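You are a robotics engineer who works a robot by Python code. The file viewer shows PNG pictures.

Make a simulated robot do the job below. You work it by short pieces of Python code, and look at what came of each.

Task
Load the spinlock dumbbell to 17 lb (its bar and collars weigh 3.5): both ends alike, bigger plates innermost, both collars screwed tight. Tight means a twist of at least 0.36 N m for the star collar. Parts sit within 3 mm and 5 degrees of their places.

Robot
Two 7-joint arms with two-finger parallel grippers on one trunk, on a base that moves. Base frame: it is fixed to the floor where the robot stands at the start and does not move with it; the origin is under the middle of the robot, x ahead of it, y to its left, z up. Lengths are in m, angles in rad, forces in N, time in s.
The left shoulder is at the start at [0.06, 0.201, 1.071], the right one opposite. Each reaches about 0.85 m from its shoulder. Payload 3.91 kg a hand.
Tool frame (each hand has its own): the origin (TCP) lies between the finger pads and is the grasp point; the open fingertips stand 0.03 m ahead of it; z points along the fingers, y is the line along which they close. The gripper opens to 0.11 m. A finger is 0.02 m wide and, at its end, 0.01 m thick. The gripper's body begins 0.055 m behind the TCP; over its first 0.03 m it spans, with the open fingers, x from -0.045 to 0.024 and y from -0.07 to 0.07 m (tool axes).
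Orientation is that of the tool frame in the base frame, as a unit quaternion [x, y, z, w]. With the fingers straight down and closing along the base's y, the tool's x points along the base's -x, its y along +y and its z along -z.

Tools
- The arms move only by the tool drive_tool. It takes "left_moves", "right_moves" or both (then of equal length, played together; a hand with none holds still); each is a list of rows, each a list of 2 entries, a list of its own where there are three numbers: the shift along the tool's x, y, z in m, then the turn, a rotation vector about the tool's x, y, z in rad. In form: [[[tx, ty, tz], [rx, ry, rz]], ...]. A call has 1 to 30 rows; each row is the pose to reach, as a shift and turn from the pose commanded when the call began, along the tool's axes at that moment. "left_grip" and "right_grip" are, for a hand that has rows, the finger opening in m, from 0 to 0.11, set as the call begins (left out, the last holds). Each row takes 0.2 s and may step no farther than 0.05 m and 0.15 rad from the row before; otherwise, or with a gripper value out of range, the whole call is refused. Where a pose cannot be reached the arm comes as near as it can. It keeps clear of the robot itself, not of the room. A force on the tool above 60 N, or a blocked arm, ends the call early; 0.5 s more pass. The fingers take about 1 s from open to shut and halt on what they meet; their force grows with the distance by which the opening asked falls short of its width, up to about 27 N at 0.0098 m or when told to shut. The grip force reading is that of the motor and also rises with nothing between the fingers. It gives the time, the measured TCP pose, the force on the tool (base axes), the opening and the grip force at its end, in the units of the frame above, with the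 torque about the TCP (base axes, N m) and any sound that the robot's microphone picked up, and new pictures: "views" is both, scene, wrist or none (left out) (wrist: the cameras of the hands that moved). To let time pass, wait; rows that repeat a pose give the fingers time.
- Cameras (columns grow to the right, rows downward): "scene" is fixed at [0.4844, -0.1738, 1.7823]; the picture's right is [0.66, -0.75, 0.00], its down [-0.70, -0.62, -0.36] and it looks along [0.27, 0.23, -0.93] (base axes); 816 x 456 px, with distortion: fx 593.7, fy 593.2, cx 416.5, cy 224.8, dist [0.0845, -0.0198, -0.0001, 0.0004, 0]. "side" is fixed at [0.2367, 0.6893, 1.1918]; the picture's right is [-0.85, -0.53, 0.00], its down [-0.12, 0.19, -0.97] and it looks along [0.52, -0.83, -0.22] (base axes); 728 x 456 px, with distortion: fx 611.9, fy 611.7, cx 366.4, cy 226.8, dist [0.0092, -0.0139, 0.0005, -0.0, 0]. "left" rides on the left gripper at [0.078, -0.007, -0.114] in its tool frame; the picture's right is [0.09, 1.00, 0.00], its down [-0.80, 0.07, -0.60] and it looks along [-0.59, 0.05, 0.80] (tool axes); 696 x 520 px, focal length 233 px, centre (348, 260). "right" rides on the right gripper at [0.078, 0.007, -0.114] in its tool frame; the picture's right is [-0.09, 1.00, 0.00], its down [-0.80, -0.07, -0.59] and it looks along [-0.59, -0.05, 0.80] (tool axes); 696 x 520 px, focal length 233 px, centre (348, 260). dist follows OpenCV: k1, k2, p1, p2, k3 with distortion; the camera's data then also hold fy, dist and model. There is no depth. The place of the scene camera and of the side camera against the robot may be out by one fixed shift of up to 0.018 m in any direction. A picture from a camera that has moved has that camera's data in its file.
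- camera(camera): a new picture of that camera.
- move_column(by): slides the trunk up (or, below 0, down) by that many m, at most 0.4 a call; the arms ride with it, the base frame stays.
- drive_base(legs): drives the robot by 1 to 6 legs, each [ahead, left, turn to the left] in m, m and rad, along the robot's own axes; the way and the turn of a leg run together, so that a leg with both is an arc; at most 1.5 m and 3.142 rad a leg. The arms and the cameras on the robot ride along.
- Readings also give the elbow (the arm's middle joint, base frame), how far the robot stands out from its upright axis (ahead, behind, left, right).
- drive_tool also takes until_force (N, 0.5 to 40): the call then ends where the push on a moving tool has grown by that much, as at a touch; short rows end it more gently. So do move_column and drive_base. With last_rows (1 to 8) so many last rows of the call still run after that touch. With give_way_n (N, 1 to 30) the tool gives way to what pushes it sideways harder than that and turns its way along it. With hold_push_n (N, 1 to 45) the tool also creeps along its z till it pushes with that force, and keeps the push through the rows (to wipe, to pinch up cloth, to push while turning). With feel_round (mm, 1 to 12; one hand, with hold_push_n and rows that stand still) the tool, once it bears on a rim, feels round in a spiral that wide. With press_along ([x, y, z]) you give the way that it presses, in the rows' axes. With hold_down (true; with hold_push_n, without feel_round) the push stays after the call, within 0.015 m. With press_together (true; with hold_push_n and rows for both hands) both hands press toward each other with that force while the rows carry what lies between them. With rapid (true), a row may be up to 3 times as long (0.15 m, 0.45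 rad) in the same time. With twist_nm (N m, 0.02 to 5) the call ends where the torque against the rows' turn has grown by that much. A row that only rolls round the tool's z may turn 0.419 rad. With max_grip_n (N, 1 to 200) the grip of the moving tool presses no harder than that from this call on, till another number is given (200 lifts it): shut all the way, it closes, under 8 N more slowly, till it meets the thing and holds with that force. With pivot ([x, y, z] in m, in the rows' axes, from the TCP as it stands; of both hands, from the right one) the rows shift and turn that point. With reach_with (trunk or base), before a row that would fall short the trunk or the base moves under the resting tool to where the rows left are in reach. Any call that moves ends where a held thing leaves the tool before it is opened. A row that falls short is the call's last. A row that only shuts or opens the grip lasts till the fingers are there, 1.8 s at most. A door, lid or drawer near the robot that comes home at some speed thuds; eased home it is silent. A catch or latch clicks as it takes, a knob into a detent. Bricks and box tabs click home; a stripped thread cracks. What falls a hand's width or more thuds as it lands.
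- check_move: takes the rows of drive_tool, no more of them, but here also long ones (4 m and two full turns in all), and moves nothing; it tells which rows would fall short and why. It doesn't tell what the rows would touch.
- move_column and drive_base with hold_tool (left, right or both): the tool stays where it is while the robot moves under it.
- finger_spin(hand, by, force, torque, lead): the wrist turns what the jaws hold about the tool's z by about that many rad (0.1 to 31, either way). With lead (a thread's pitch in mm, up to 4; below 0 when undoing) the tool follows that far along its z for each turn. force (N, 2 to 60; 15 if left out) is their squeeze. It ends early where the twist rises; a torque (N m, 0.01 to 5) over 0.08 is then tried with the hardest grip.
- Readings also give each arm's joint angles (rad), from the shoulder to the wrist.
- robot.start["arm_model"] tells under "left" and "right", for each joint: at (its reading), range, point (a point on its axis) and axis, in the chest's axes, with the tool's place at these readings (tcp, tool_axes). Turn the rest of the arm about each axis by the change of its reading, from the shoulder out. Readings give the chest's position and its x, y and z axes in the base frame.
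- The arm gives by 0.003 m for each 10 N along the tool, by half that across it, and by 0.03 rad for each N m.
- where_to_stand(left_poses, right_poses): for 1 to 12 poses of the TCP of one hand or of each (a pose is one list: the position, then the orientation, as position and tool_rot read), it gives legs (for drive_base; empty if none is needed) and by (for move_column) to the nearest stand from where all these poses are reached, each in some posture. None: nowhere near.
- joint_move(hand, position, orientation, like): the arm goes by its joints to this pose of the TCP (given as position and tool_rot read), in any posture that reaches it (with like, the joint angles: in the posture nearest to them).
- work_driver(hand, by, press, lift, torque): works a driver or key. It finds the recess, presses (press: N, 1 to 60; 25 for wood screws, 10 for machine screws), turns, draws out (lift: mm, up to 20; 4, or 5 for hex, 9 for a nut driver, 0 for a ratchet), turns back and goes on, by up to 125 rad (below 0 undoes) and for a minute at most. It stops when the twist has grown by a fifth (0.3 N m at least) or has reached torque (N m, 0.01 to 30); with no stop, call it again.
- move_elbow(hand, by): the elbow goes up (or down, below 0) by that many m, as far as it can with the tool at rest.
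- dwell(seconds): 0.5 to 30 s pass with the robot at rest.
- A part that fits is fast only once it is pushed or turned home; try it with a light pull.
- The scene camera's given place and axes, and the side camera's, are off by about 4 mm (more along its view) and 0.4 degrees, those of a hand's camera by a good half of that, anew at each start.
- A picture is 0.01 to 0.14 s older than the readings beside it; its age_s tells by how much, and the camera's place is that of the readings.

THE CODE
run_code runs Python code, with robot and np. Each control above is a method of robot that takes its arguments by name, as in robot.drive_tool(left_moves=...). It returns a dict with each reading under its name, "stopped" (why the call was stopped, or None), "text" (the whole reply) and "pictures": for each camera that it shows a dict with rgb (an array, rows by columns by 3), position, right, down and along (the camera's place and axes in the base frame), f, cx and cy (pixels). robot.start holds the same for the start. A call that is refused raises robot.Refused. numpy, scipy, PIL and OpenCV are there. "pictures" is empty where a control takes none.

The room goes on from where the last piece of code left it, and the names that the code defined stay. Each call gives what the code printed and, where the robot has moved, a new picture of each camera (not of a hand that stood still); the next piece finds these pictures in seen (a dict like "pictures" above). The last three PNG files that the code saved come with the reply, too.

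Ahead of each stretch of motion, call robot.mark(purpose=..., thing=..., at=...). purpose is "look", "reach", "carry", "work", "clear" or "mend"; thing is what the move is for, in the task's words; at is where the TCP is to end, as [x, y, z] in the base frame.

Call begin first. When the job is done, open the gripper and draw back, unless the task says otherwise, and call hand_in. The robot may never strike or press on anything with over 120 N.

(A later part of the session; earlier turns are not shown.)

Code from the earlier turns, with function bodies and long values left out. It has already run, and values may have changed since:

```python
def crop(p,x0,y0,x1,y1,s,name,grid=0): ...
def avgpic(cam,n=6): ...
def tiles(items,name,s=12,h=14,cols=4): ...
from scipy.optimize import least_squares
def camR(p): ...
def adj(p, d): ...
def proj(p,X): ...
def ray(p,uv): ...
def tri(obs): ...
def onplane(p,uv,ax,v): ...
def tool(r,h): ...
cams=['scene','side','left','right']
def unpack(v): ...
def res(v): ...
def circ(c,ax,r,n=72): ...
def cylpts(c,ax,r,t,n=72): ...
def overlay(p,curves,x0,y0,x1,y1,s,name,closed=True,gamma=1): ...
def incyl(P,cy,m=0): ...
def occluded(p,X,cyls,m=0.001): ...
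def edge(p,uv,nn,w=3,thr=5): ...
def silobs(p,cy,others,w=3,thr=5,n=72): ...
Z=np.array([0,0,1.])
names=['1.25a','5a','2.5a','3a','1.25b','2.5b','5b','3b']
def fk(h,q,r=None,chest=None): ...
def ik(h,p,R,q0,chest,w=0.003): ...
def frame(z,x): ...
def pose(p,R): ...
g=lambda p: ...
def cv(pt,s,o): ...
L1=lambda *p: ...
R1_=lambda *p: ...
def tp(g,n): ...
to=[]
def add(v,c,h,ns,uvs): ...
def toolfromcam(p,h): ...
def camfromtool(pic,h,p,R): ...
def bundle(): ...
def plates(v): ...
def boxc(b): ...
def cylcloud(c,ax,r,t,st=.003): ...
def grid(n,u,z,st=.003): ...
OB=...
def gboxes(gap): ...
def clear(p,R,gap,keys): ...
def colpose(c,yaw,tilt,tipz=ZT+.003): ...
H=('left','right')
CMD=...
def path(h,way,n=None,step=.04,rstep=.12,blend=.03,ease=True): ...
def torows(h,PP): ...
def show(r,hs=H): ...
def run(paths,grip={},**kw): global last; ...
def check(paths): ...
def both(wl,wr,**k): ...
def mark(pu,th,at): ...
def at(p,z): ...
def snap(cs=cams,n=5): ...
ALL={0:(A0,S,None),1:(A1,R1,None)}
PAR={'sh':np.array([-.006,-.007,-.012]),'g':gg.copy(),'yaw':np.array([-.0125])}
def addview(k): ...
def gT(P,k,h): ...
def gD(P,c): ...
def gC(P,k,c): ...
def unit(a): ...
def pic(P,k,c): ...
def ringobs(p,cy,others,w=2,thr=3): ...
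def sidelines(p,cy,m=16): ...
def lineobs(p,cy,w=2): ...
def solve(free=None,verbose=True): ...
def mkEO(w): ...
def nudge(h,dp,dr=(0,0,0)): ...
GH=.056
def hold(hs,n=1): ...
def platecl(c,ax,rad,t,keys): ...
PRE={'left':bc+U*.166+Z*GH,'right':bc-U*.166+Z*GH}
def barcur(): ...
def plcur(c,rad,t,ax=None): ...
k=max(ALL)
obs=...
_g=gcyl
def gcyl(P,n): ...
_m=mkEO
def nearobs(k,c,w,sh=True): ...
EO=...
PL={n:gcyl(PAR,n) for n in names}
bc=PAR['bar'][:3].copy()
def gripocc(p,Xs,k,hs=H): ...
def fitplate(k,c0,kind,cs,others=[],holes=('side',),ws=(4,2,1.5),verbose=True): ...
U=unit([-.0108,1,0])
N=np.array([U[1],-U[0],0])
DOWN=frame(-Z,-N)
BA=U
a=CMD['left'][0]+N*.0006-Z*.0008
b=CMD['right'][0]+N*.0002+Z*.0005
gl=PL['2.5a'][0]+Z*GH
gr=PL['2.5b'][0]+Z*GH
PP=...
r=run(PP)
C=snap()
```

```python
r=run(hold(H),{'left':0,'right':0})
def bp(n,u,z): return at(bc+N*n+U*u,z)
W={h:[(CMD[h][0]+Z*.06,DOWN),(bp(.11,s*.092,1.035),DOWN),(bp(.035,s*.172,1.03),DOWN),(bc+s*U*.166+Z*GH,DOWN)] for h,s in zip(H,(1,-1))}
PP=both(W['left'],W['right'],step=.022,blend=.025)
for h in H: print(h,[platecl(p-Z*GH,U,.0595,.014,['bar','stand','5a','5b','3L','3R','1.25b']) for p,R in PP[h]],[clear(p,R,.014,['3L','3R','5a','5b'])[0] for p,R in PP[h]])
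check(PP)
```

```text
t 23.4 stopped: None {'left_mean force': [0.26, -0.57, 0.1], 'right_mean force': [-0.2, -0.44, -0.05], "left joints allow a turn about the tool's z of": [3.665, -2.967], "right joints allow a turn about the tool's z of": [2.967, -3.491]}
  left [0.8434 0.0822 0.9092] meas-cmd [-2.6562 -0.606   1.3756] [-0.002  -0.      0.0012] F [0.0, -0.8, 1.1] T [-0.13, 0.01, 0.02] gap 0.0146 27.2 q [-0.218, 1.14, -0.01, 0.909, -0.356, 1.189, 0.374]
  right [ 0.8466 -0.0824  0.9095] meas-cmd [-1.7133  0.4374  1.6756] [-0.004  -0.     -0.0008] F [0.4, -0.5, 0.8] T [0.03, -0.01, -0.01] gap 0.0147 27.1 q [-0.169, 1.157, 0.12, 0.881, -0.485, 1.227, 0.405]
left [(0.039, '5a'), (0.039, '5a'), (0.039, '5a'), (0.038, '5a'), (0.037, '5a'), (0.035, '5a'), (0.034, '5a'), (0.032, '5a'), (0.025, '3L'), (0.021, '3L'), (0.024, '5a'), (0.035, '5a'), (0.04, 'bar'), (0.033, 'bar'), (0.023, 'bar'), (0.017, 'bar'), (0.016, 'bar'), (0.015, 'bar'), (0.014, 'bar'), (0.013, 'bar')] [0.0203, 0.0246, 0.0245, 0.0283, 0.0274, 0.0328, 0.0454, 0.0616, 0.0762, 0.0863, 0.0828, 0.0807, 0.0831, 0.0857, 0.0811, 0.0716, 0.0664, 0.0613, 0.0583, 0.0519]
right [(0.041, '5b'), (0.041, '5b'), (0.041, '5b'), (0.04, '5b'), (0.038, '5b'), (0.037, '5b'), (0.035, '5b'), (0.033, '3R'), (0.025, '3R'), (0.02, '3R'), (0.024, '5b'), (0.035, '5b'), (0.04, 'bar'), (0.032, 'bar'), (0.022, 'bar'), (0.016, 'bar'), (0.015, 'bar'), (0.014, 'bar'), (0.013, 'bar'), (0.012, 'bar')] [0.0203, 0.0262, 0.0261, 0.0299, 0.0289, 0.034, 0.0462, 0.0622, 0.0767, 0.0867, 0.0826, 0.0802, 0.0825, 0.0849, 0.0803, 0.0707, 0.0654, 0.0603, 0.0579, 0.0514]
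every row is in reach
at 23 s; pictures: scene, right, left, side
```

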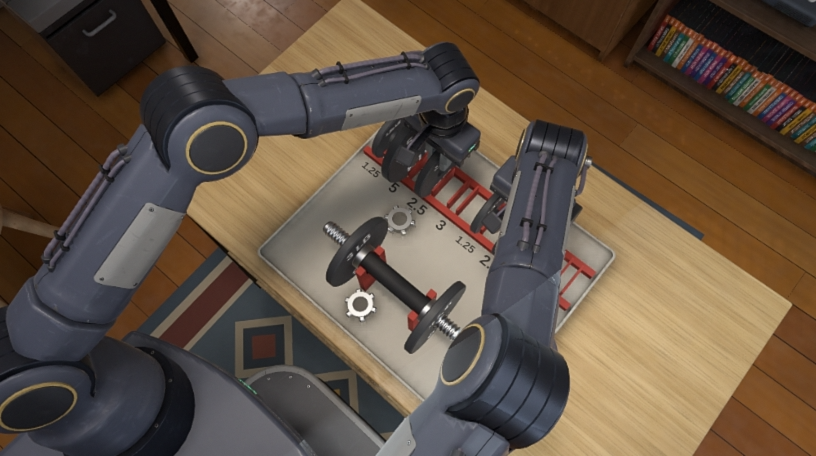

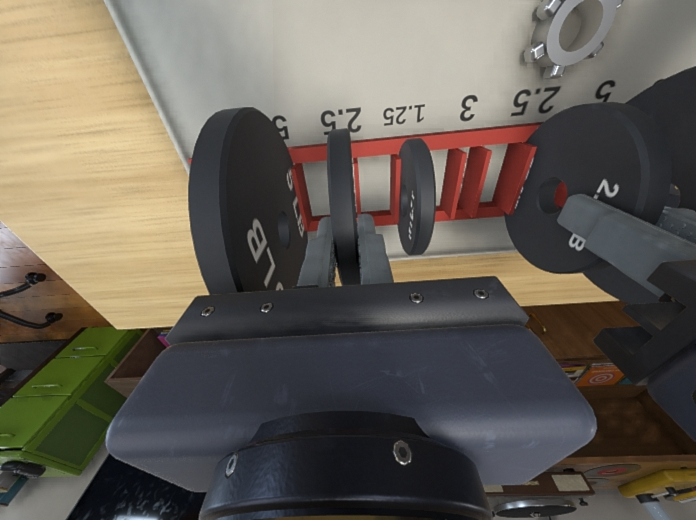

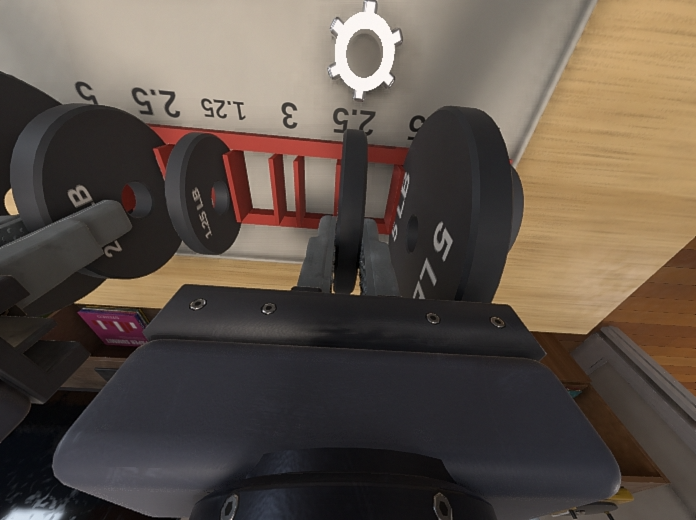

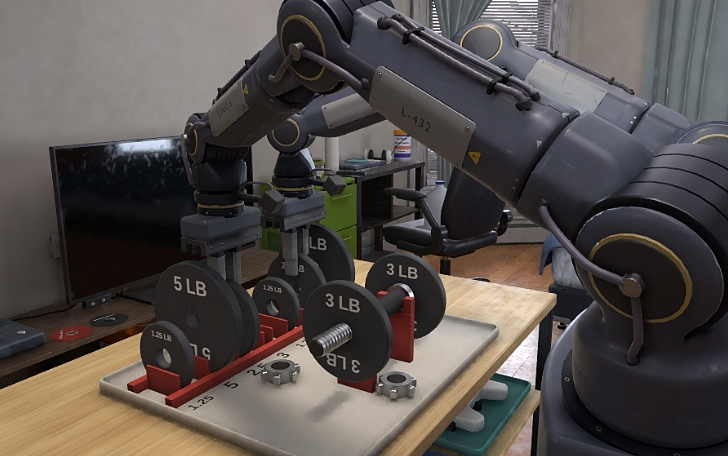

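```python
C=snap(); Kg=max(ALL)
mark('carry','2.5 lb plates',PP['left'][-1][0])
r=run(PP); C=snap(); k=max(ALL)
def localize(k,hs=H,plates=(),bar=True,cols=('colA','colB')):
    global EO,obs,to
    sv=(EO,obs,to); obs=[];to=[]; addview(k)
    for w in (5,2.5,1.5):
        EO=[]
        for h in hs:
            p=pic(PAR,k,h)
            if bar: EO.append(('handle',k,h,lineobs(p,gcyl(PAR,'handle'),w)))
            for n in cols:
                i,e,nn=ringobs(p,gcyl(PAR,n),ONBAR,w,5); m=(e[:,1]>3)&(e[:,1]<275)&(e[:,0]>3)&(e[:,0]<692); EO.append((n,k,h,(i[m],e[m],nn[m])))
            for n in plates:
                i,e,nn=silobs(p,PL[n],ONBAR+[PL[m] for m in plates if m!=n],w,12); m=(e[:,1]<275)&(cylpts(*PL[n])[i,2]>.825)
                if len(i): m&=~gripocc(p,cylpts(*PL[n])[i],k)
                EO.append((n,k,h,(i[m],e[m],nn[m])))
        solve([('t',k,h) for h in hs],False)
    print([(e[0],e[2],len(e[3][0])) for e in EO]); EO,obs,to=sv
    for h in hs: print(' loc',h,(gT(PAR,k,h)[0]-ALL[k][2][h][0])*1000,(gT(PAR,k,h)[1]*ALL[k][2][h][1].inv()).as_rotvec())
ONBAR=[(bc+s*U*.079,U,.066,.016) for s in (1,-1)]
localize(k)
vl=fitplate(k,bc+U*.166,'2.5',['side','left'],ONBAR); vr=fitplate(k,bc-U*.166,'2.5',['side','right'],ONBAR)
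cur=barcur()+plcur(vl[:3],.0593,.0134)+plcur(vr[:3],.0593,.0134)
overlay(C['side'],cur,240,220,490,420,6,'a.png',gamma=.7); overlay(pic(PAR,k,'left'),cur,0,90,400,300,4,'b.png',gamma=.7); overlay(pic(PAR,k,'right'),cur,296,90,696,300,4,'c.png',gamma=.7)
```

```text
cam-tcp left [0.8433 0.0826 0.908 ] [-2.7118 -0.1596  0.1277] [-0.0042 -0.0011 -0.0003]
  cam-tcp right [ 0.8453 -0.0826  0.9099] [-3.0533  0.2609  2.0664] [-0.0048  0.0018 -0.0009]
t 27.8 stopped: None {"left joints allow a turn about the tool's z of": [4.014, -3.84], "right joints allow a turn about the tool's z of": [3.84, -4.014]}
  left [0.6399 0.1644 0.9311] meas-cmd [-0.0641  1.0591 -1.4701] [0.     0.     0.0012] F [0.1, 0.2, -10.8] T [0.01, 0.01, -0.03] gap 0.0146 27.0 q [-0.201, 0.545, -0.058, 1.918, -0.454, 0.784, 0.501]
  right [ 0.6433 -0.1679  0.933 ] meas-cmd [-0.2495  0.7397  0.4299] [-0.004  -0.     -0.0008] F [-0.4, 0.0, -12.1] T [0.03, 0.01, 0.01] gap 0.0147 27.1 q [-0.079, 0.548, 0.082, 1.904, -0.548, 0.824, 0.545]
  cam-tcp left [0.6382 0.1629 0.9305] [-1.7144 -0.4172 -2.0394] [-0.0023  0.0007 -0.0008]
  cam-tcp right [ 0.6416 -0.1687  0.9332] [-1.9879 -0.0483  0.6277] [-0.002   0.0053 -0.    ]
[('handle', 'left', 12), ('colA', 'left', 13), ('colB', 'left', 64), ('handle', 'right', 18), ('colA', 'right', 63), ('colB', 'right', 68)]
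 loc left [-1.0049 -0.5019 -0.9977] [-0.0019  0.0002 -0.0009]
 loc right [-0.707   0.2354 -0.4519] [-0.0034  0.0033 -0.0005]
2.5 ['side', 'left'] along 165.0  off n 1.53 z -1.27 tilt [ 0.0067 -0.021 ] sd [0.1018 0.0676 0.1111] [93, 75] med 0.44
2.5 ['side', 'right'] along -166.3  off n 0.72 z -1.31 tilt [0.0025 0.0059] sd [0.1565 0.1158 0.2248] [45, 72] med 0.4
at 28 s; pictures: scene, right, left, side, a.png, b.png, c.png
```

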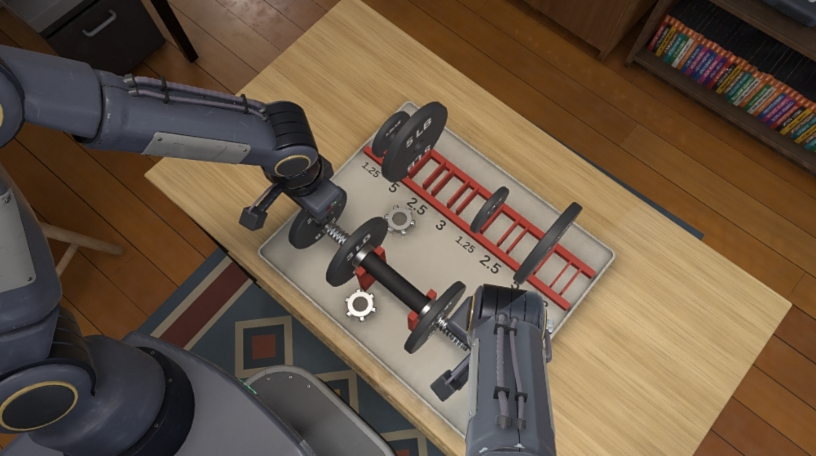

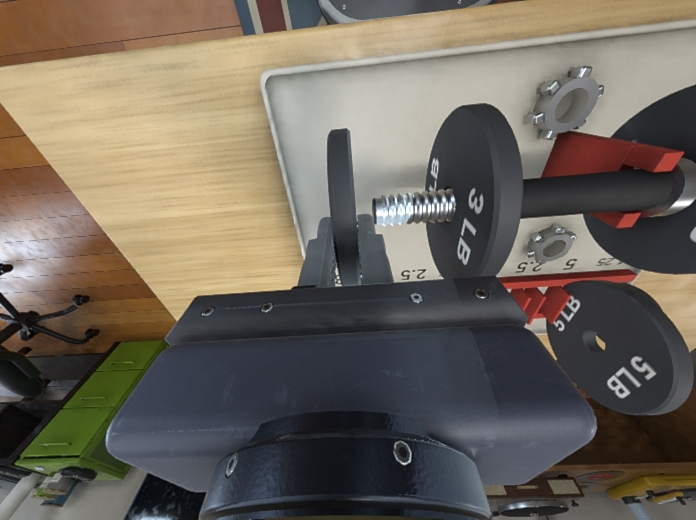

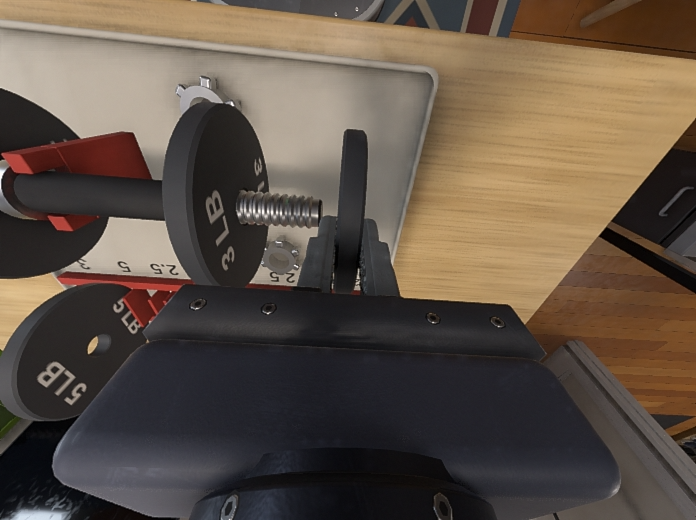

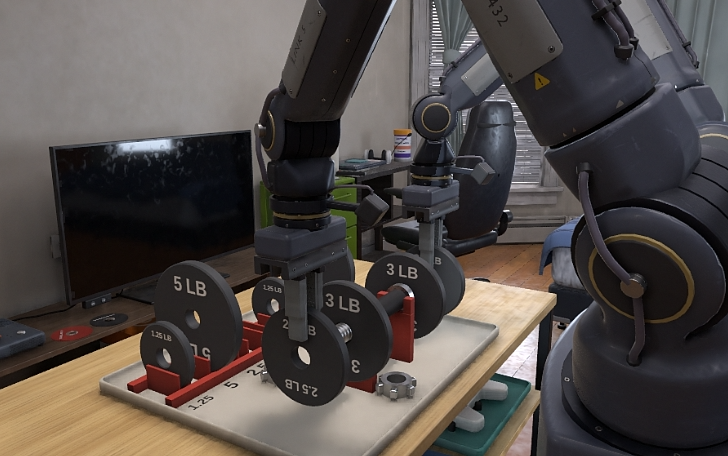

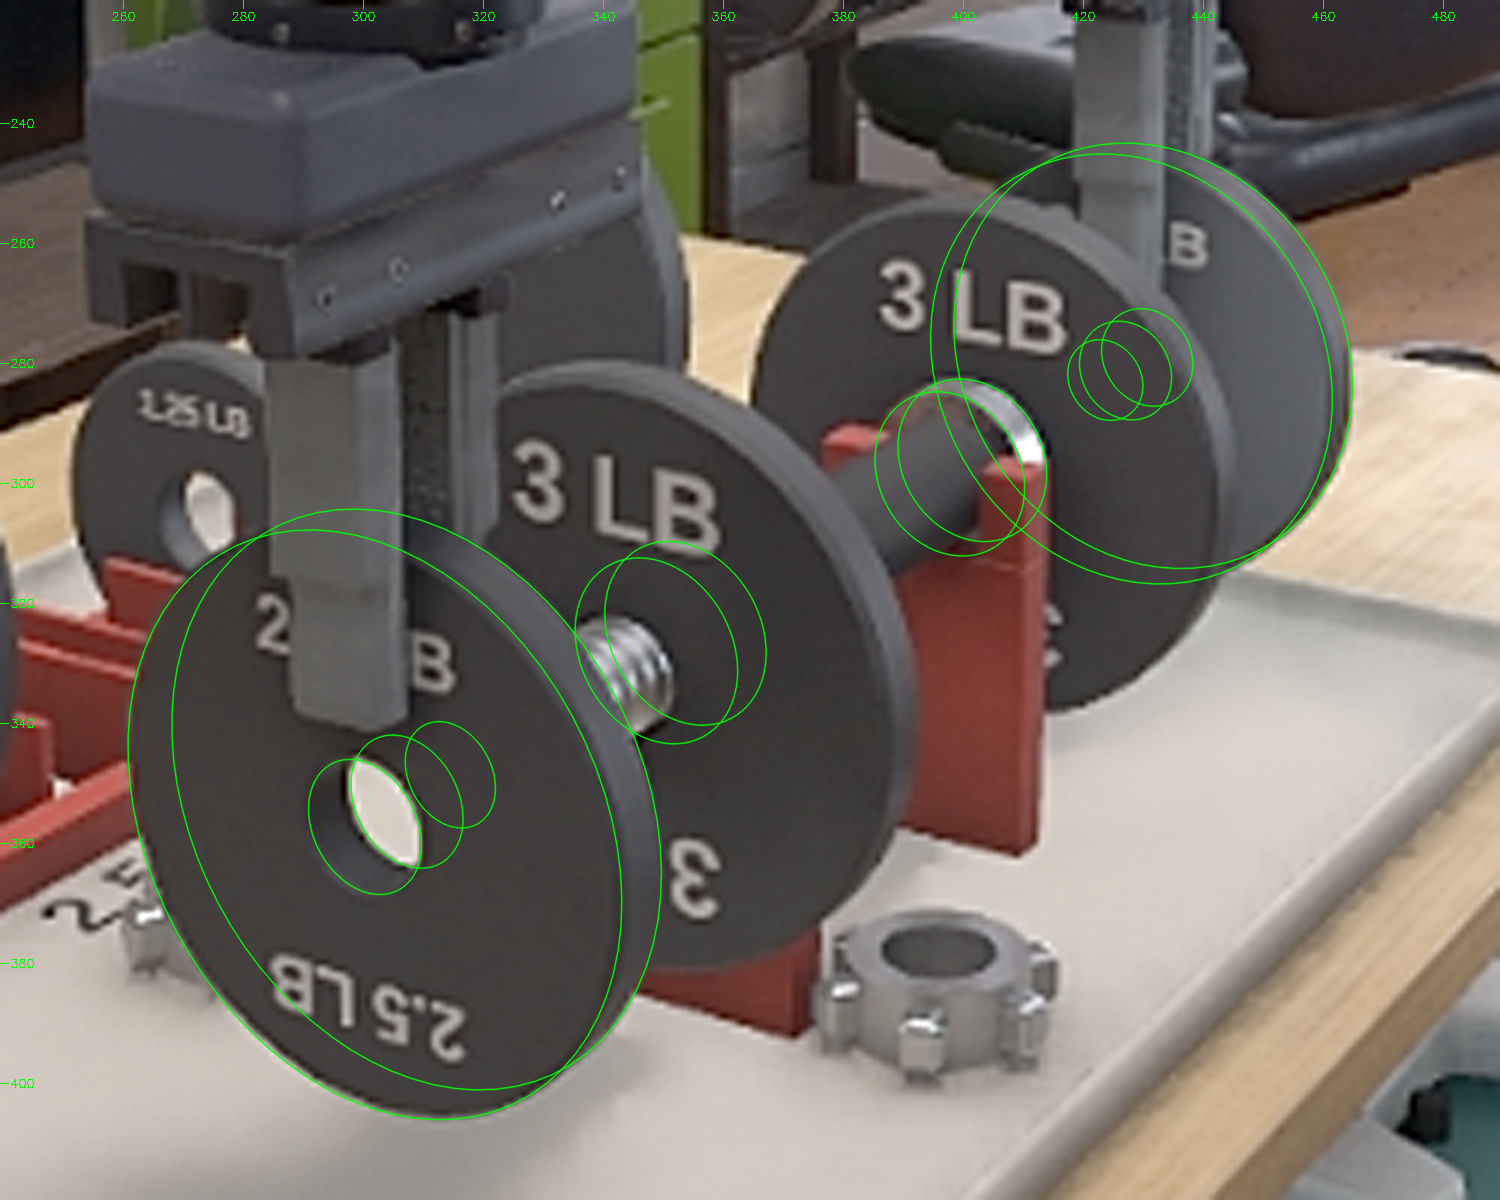

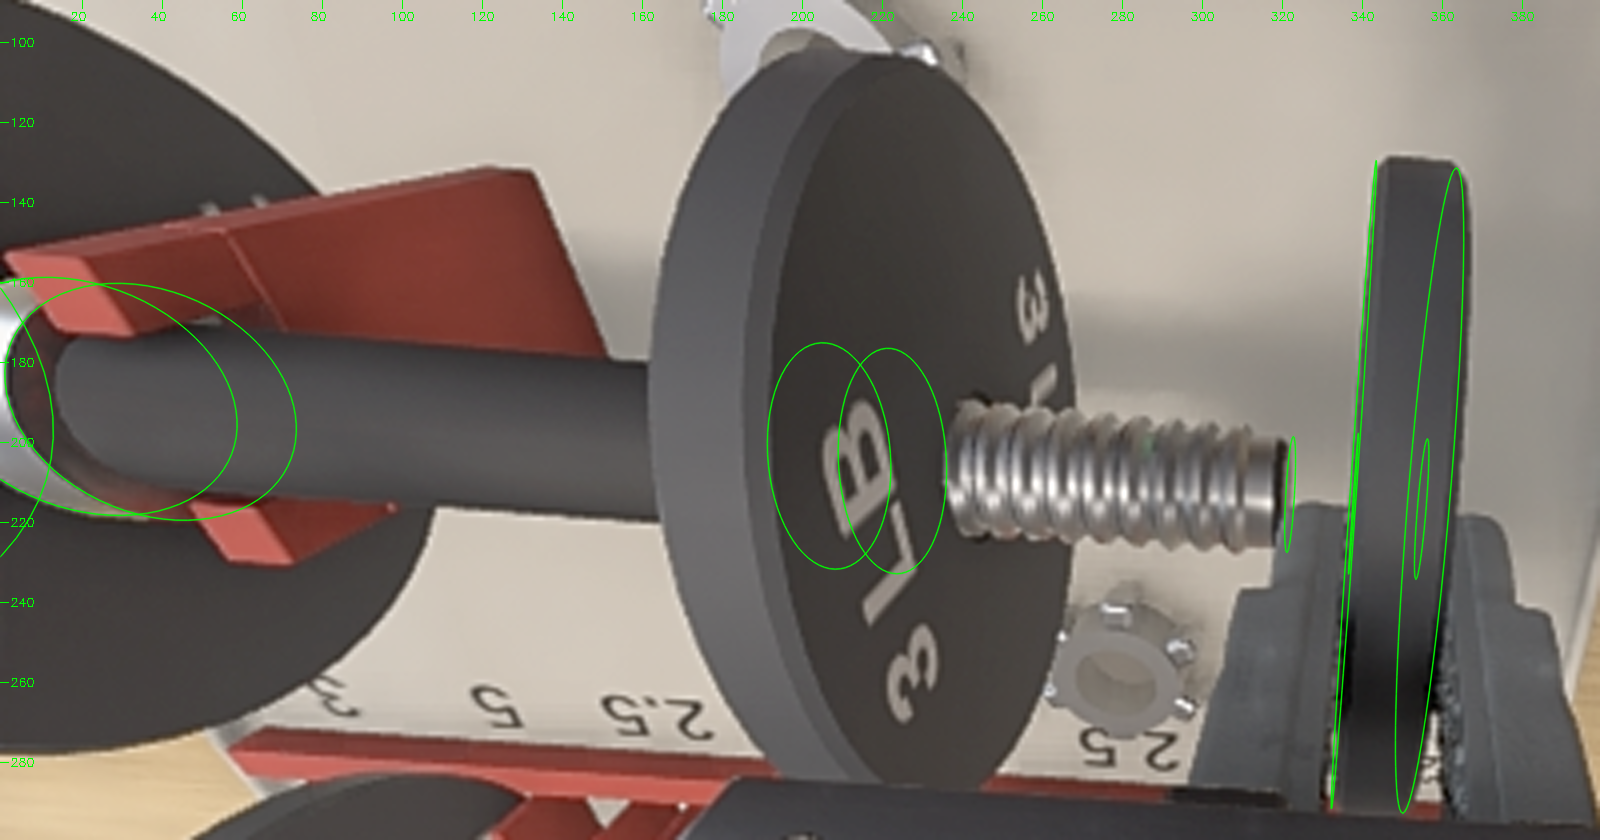

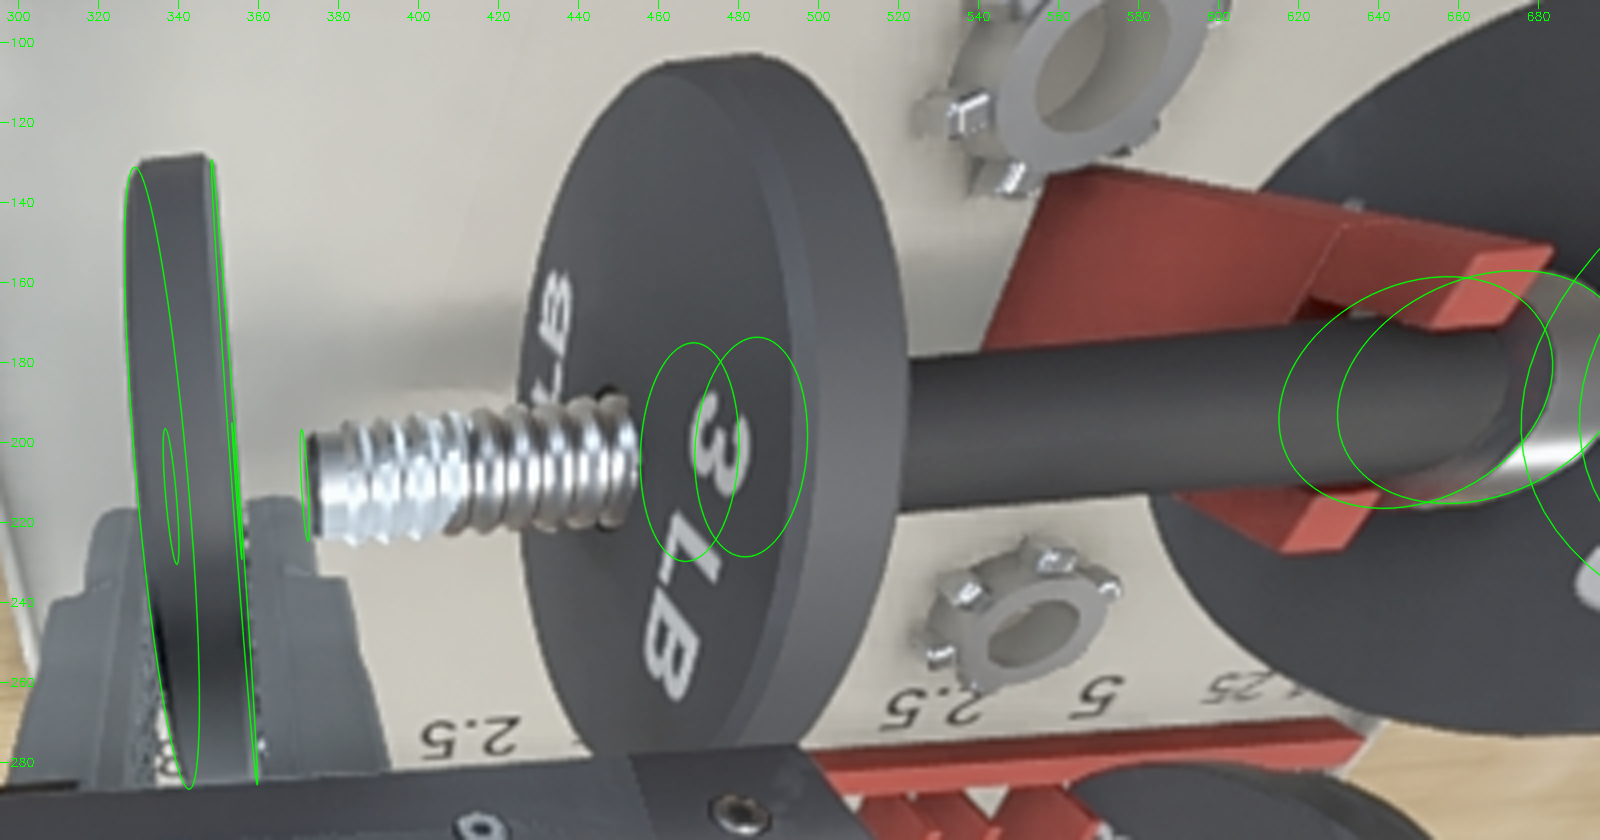

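```python
a=CMD['left'][0]-N*.0014+Z*.0011; b=CMD['right'][0]-N*.0007+Z*.0011
PP=both([(a-U*.005,DOWN),(a-U*(.1653-.1105),DOWN)],[(b+U*.005,DOWN),(b+U*(.166-.1105),DOWN)],step=.005,blend=.002)
mark('carry','2.5 lb plates',PP['left'][-1][0])
r=run(PP,until_force=7); C=snap()
for h in H: print(h,(tool(r,h)[0]-bc)@U)
crop(C['left'],240,90,460,300,4,'a.png',20); crop(C['right'],240,90,460,300,4,'b.png',20)
def gboxes(gap,h=None):
    yc={'left':-.008,'right':.008,None:0}[h or HH]
    B=[((-.0235,-.055,-.102),(.0235,.055,-.055)),((-.045,-.022,-.12),(-.02,.022,-.06)),((-.036,-.036,-.25),(.036,.036,-.105)),((.068,yc-.015,-.143),(.105,yc+.015,-.106)),((.03,-.012,-.135),(.07,.012,-.12))]
    for s in (1,-1):
        for t,w,z0,z1 in ((.01,.01,.003,.03),(.0145,.01,-.045,.003),(.016,.012,-.068,-.043)):
            y=sorted([s*gap/2,s*(gap/2+t)]); B.append(((-w,y[0],z0),(w,y[1],z1)))
    return B
HH=None
for n in names: OB[n]=cylcloud(*PL[n])
for h,n,s in (('left','1.25a',1),('right','1.25b',-1)):
    for xs in (1,-1):
        R=frame(-Z,xs*U); p=PL[n][0]+s*U*.0045+Z*.018
        q=np.array(r[h+'_joint angles']); o=[]
        for pp in (p,p+Z*.12,bc+s*U*.11+Z*.018):
            q,e=ik(h,pp,R,q,r['chest position']); o.append((np.round(q,2),round(e,4)))
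        print(h,'camera to',xs,clear(p,R,.11,['5a','5b','rail']),clear(bc+s*U*.111+Z*.018,R,.093,['3L','3R']),o)
```

```text
t 30.8 stopped: None {"left joints allow a turn about the tool's z of": [4.189, -3.665], "right joints allow a turn about the tool's z of": [3.665, -4.189]}
  left [0.6386 0.1098 0.9342] meas-cmd [-0.556   1.271   0.5299] [-0.      0.002  -0.0008] F [-0.7, 0.2, -12.5] T [0.01, 0.06, 0.01] gap 0.0146 27.1 q [-0.318, 0.607, -0.04, 1.883, -0.443, 0.803, 0.628]
  right [ 0.6422 -0.1134  0.9327] meas-cmd [-0.0502 -0.2495 -0.9701] [-0.004  -0.     -0.0008] F [1.1, -0.4, -10.4] T [0.01, 0.01, 0.0] gap 0.0147 27.3 q [-0.204, 0.613, 0.096, 1.873, -0.543, 0.84, 0.677]
  cam-tcp left [0.6384 0.109  0.9329] [-0.7609  0.4857 -0.7387] [-0.0013  0.002  -0.001 ]
  cam-tcp right [ 0.6418 -0.1136  0.9339] [-0.4905 -0.4868  0.1954] [-0.0028  0.002   0.0018]
left 0.11247695443295848
right -0.11074890741437685
left camera to 1 (0.0071, '5a', 1) (0.0074, '3L', 0) [(array([ 0.1 ,  1.14,  0.23,  0.97, -0.62,  1.12, -1.26]), np.float64(0.0002)), (array([ 0.04,  0.98,  0.26,  0.91, -0.58,  1.36, -1.3 ]), np.float64(0.0)), (array([-0.11,  0.71,  0.19,  1.88, -0.68,  0.78, -0.75]), np.float64(0.0001))]
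left camera to -1 (0.0104, '5a', 3) (0.0074, '3L', 0) [(array([-0.12,  1.14, -0.27,  0.97, -0.12,  1.04,  1.65]), np.float64(0.0001)), (array([-0.19,  0.98, -0.27,  0.91, -0.13,  1.29,  1.65]), np.float64(0.0)), (array([-0.53,  0.74, -0.35,  1.88, -0.17,  0.65,  1.98]), np.float64(0.0001))]
right camera to 1 (0.0256, 'rail', 8) (0.0072, '3R', 0) [(array([-0.3 ,  1.32, -0.1 ,  0.77, -0.27,  1.16,  1.95]), np.float64(0.0002)), (array([-0.35,  1.17, -0.09,  0.69, -0.25,  1.4 ,  1.93]), np.float64(0.0)), (array([-0.39,  0.71, -0.19,  1.88, -0.35,  0.68,  2.08]), np.float64(0.0001))]
right camera to -1 (0.0104, '5b', 3) (0.0072, '3R', 0) [(array([-0.15,  1.33,  0.31,  0.77, -0.69,  1.23, -1.05]), np.float64(0.0003)), (array([-0.22,  1.19,  0.34,  0.69, -0.65,  1.46, -1.08]), np.float64(0.0)), (array([-0.04,  0.72,  0.26,  1.88, -0.74,  0.81, -0.75]), np.float64(0.0001))]
at 31 s; pictures: scene, right, left, side, a.png, b.png
```

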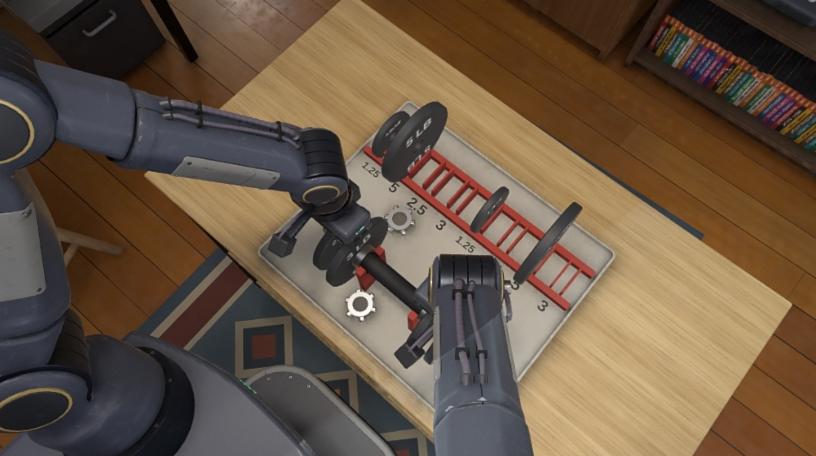

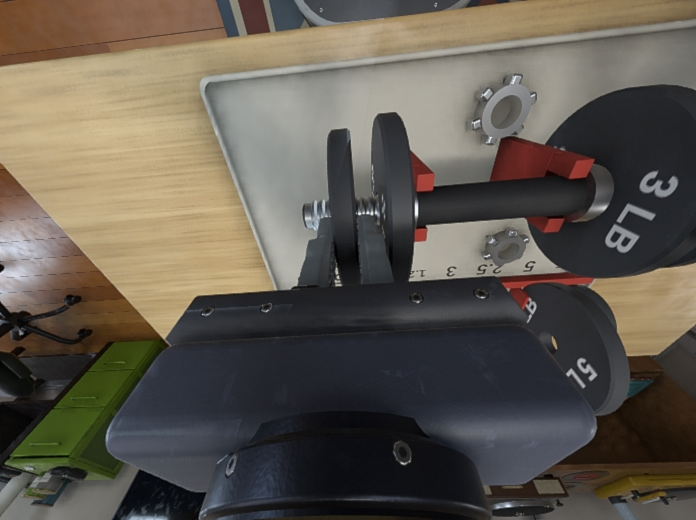

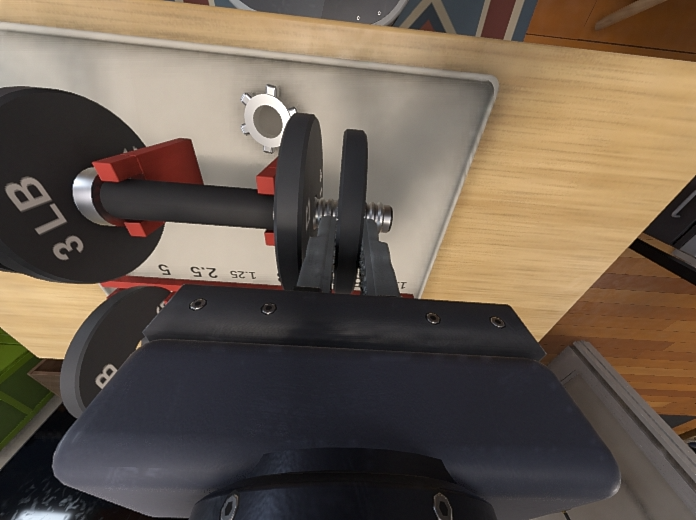

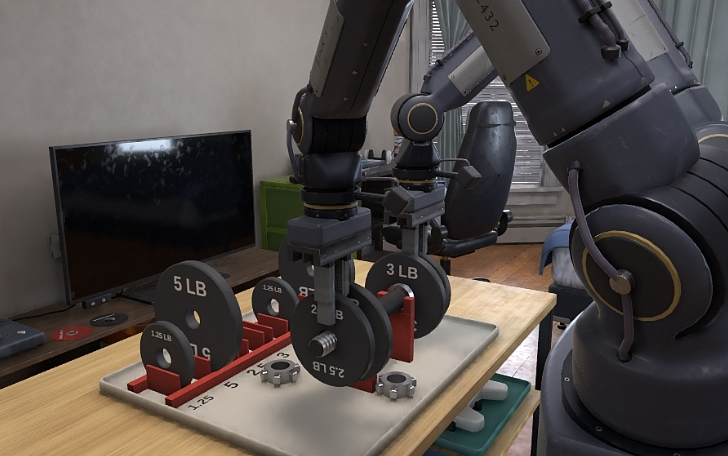

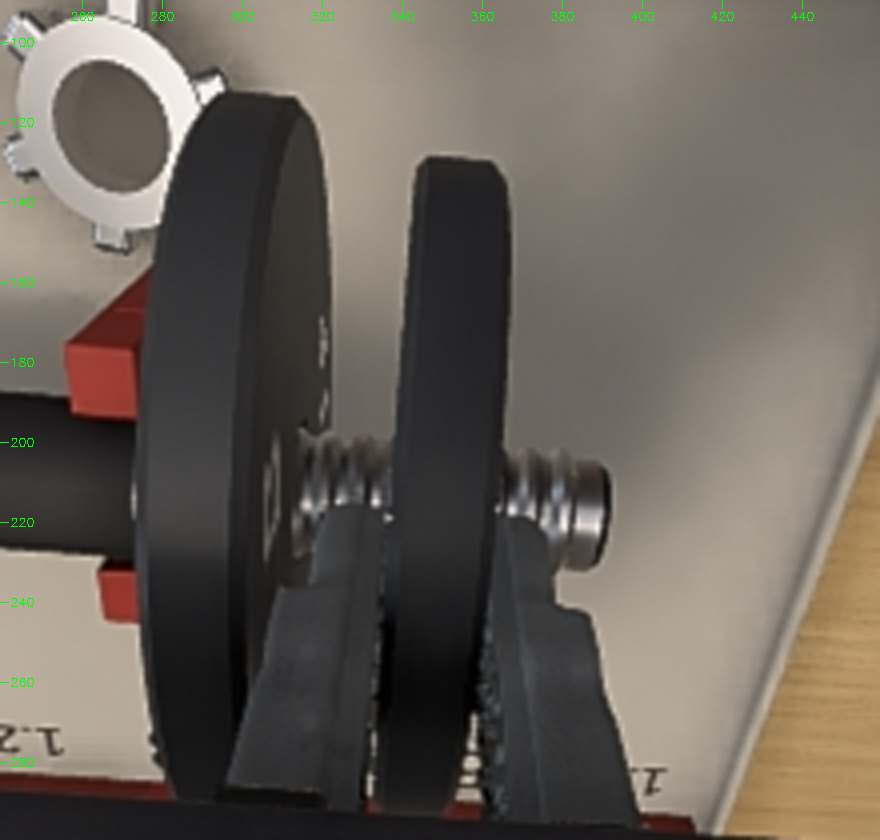

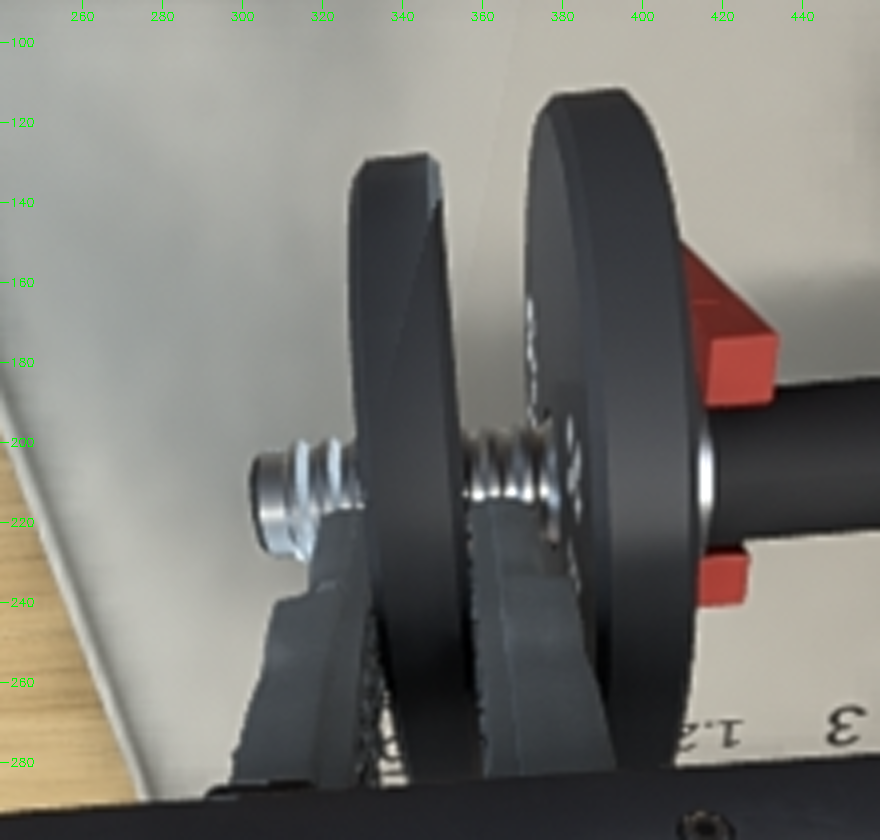

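```python
mark('clear','2.5 lb plates',CMD['left'][0]+Z*.052)
r=run(hold(H),{'left':.0195,'right':.019})
r=run(both([(CMD['left'][0]+Z*.052,DOWN)],[(CMD['right'][0]+Z*.052,DOWN)],step=.02))
RD={'left':frame(-Z,U),'right':frame(-Z,-U)}; SG={'left':1,'right':-1}; P125={'left':'1.25a','right':'1.25b'}; G2=.020
GP={h:PL[P125[h]][0]+SG[h]*U*.004+Z*G2 for h in H}
for s,e in ((1,'L'),(-1,'R')): OB['t'+e]=cylcloud(bc+s*U*.111,U,.06,.015)
PP=both([(bp(.08,.20,.995),frame(-Z,U-N*.6)),(at(GP['left']+U*.008,.985),RD['left']),(at(GP['left']+U*.002,.925),RD['left'])],[(bp(.09,-.05,1.005),frame(-Z,-U-N*.6)),(at(GP['right'],.985),RD['right']),(at(GP['right'],.925),RD['right'])],step=.035)
for h in H: HH=h; print([clear(p,R,.11,['3L','3R','tL','tR','5a','5b','1.25a','1.25b'])[0] for p,R in PP[h]])
HH=None; check(PP)
```

```text
t 31.8 stopped: None {'left_mean force': [0.05, 0.92, -3.75], 'right_mean force': [0.13, -0.4, -3.37], "left joints allow a turn about the tool's z of": [4.189, -3.665], "right joints allow a turn about the tool's z of": [3.665, -4.189]}
  left [0.6385 0.1098 0.9343] meas-cmd [-0.656   1.271   0.6299] [-0.002   0.002  -0.0028] F [-0.2, -0.3, -0.5] T [0.01, 0.04, 0.04] gap 0.0197 0.0 q [-0.316, 0.611, -0.038, 1.88, -0.442, 0.803, 0.625]
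  right [ 0.6418 -0.1136  0.9322] meas-cmd [-0.4502 -0.4495 -1.4701] [ 0.004  -0.004  -0.0008] F [-0.1, -0.4, -0.1] T [0.02, 0.01, 0.01] gap 0.0186 0.0 q [-0.199, 0.613, 0.096, 1.876, -0.543, 0.827, 0.675]
t 33.2 stopped: None {"left joints allow a turn about the tool's z of": [4.189, -3.665], "right joints allow a turn about the tool's z of": [3.665, -4.014]}
  left [0.6379 0.109  0.9851] meas-cmd [-1.256   0.471  -0.5701] [-0.      0.004  -0.0028] F [-0.5, 0.1, 0.6] T [-0.01, -0.03, -0.01] gap 0.0197 0.0 q [-0.339, 0.51, -0.012, 1.833, -0.4, 0.956, 0.595]
  right [ 0.6432 -0.1123  0.9852] meas-cmd [ 0.9498  0.8505 -0.4701] [ 0.002  -0.004  -0.0008] F [-0.7, 0.3, 0.1] T [0.0, -0.01, 0.02] gap 0.0185 0.0 q [-0.218, 0.51, 0.133, 1.827, -0.48, 0.979, 0.632]
[0.018, 0.0148, 0.0154, 0.0165, 0.0197, 0.0245, 0.027, 0.0324, 0.0424, 0.0538, 0.0658, 0.0629, 0.0576, 0.0529, 0.0473, 0.0435, 0.0345]
[0.0239, 0.028, 0.0328, 0.0372, 0.0412, 0.0449, 0.0485, 0.0519, 0.0554, 0.0545, 0.0555, 0.063, 0.0741, 0.0799, 0.0643, 0.0435, 0.0345]
every row is in reach
at 33 s; pictures: scene, right, left, side
```

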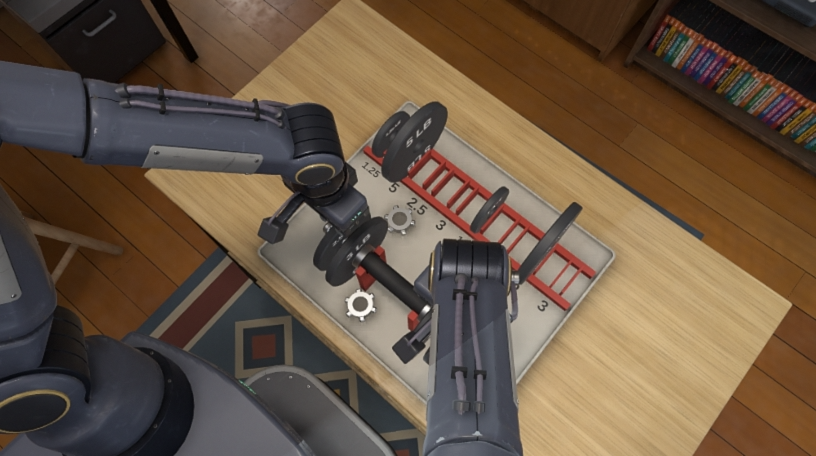

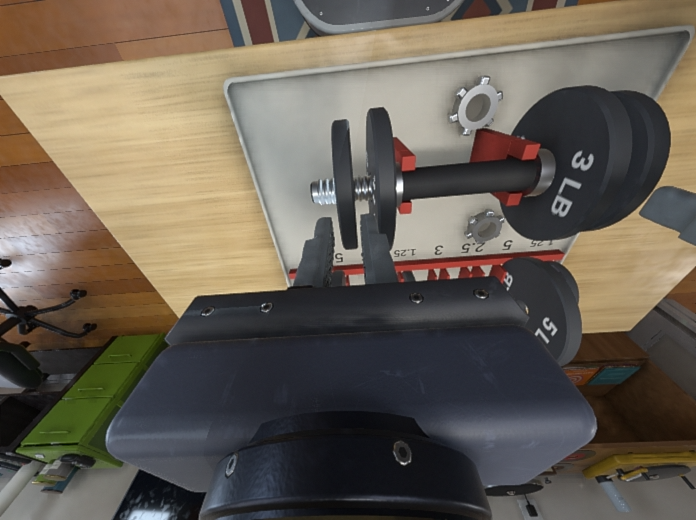

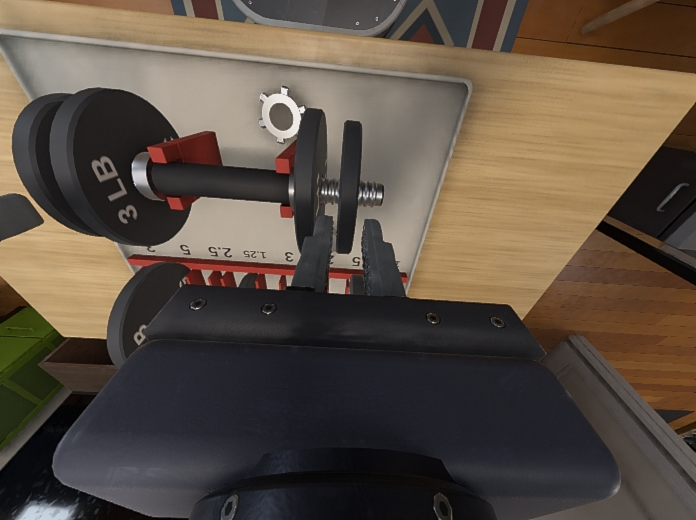

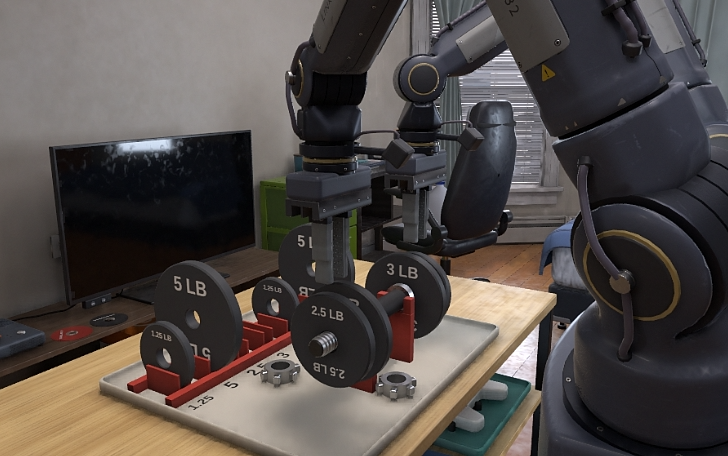

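```python
C=snap(); K_up=max(ALL)
mark('reach','1.25 lb plates',GP['left'])
r=run(PP,{'left':.11,'right':.11}); C=snap(); k=max(ALL)
ONBAR=[(bc+s*U*.079,U,.066,.016) for s in (1,-1)]+[(bc+s*U*.111,U,.0605,.016) for s in (1,-1)]
localize(k,('left',),('1.25a','5a'),False,('colB',)); tl=PAR['t',k,'left'].copy()
localize(k,('right',),('1.25b','5a'),False,('colB',)); PAR['t',k,'left']=tl
cur=[cylpts(*PL[n])[j:j+72] for n in ('1.25a','1.25b','5a') for j in (0,72)]
overlay(pic(PAR,k,'left'),cur,200,90,500,300,4,'a.png',gamma=.7); overlay(pic(PAR,k,'right'),cur,200,90,500,300,4,'b.png',gamma=.7)
p,R=gT(PAR,k,'left'); overlay(C['side'],[p+R.apply(boxc(b)) for b in gboxes(.11,'left')[:2]],90,130,340,400,4,'c.png',False,.7)
```

```text
cam-tcp left [0.6393 0.1091 0.9854] [ 0.1122  0.5733 -0.2774] [-0.0019  0.0025 -0.0041]
  cam-tcp right [ 0.6411 -0.1126  0.9878] [-1.1693  0.5949  2.0958] [ 0.0024 -0.0036  0.0003]
t 37.8 stopped: None {"left joints allow a turn about the tool's z of": [1.92, -4.712], "right joints allow a turn about the tool's z of": [4.363, -2.094]}
  left [0.8434 0.1994 0.9243] meas-cmd [-1.1734  0.4266 -0.7   ] [-0.0014 -0.0042  0.0047] F [-0.2, 0.4, 0.3] T [0.0, 0.0, -0.03] gap 0.1098 0.1 q [0.07, 1.021, 0.236, 0.981, -0.588, 1.23, -1.276]
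  right [ 0.8481 -0.0297  0.9257] meas-cmd [0.1386 1.9112 0.7   ] [-0.0056 -0.0029  0.0019] F [-0.5, 0.1, 0.3] T [-0.01, 0.0, -0.01] gap 0.1099 0.1 q [-0.168, 1.236, 0.393, 0.768, -0.726, 1.361, -1.031]
  cam-tcp left [0.8433 0.1992 0.9236] [-1.2907  0.244  -1.4186] [-0.0009 -0.0014  0.0049]
  cam-tcp right [ 0.8477 -0.0296  0.9256] [-0.2477  2.0366  0.5906] [-0.0068 -0.0025  0.0043]
[('colB', 'left', 21), ('1.25a', 'left', 39), ('5a', 'left', 12)]
 loc left [-0.3257  2.4652 -0.5752] [-0.0011 -0.0016  0.0055]
[('colB', 'right', 61), ('1.25b', 'right', 36), ('5a', 'right', 0)]
 loc right [0.9583 1.3072 0.8823] [-0.007  -0.0027  0.0059]
at 38 s; pictures: scene, right, left, side, a.png, b.png, c.png
```

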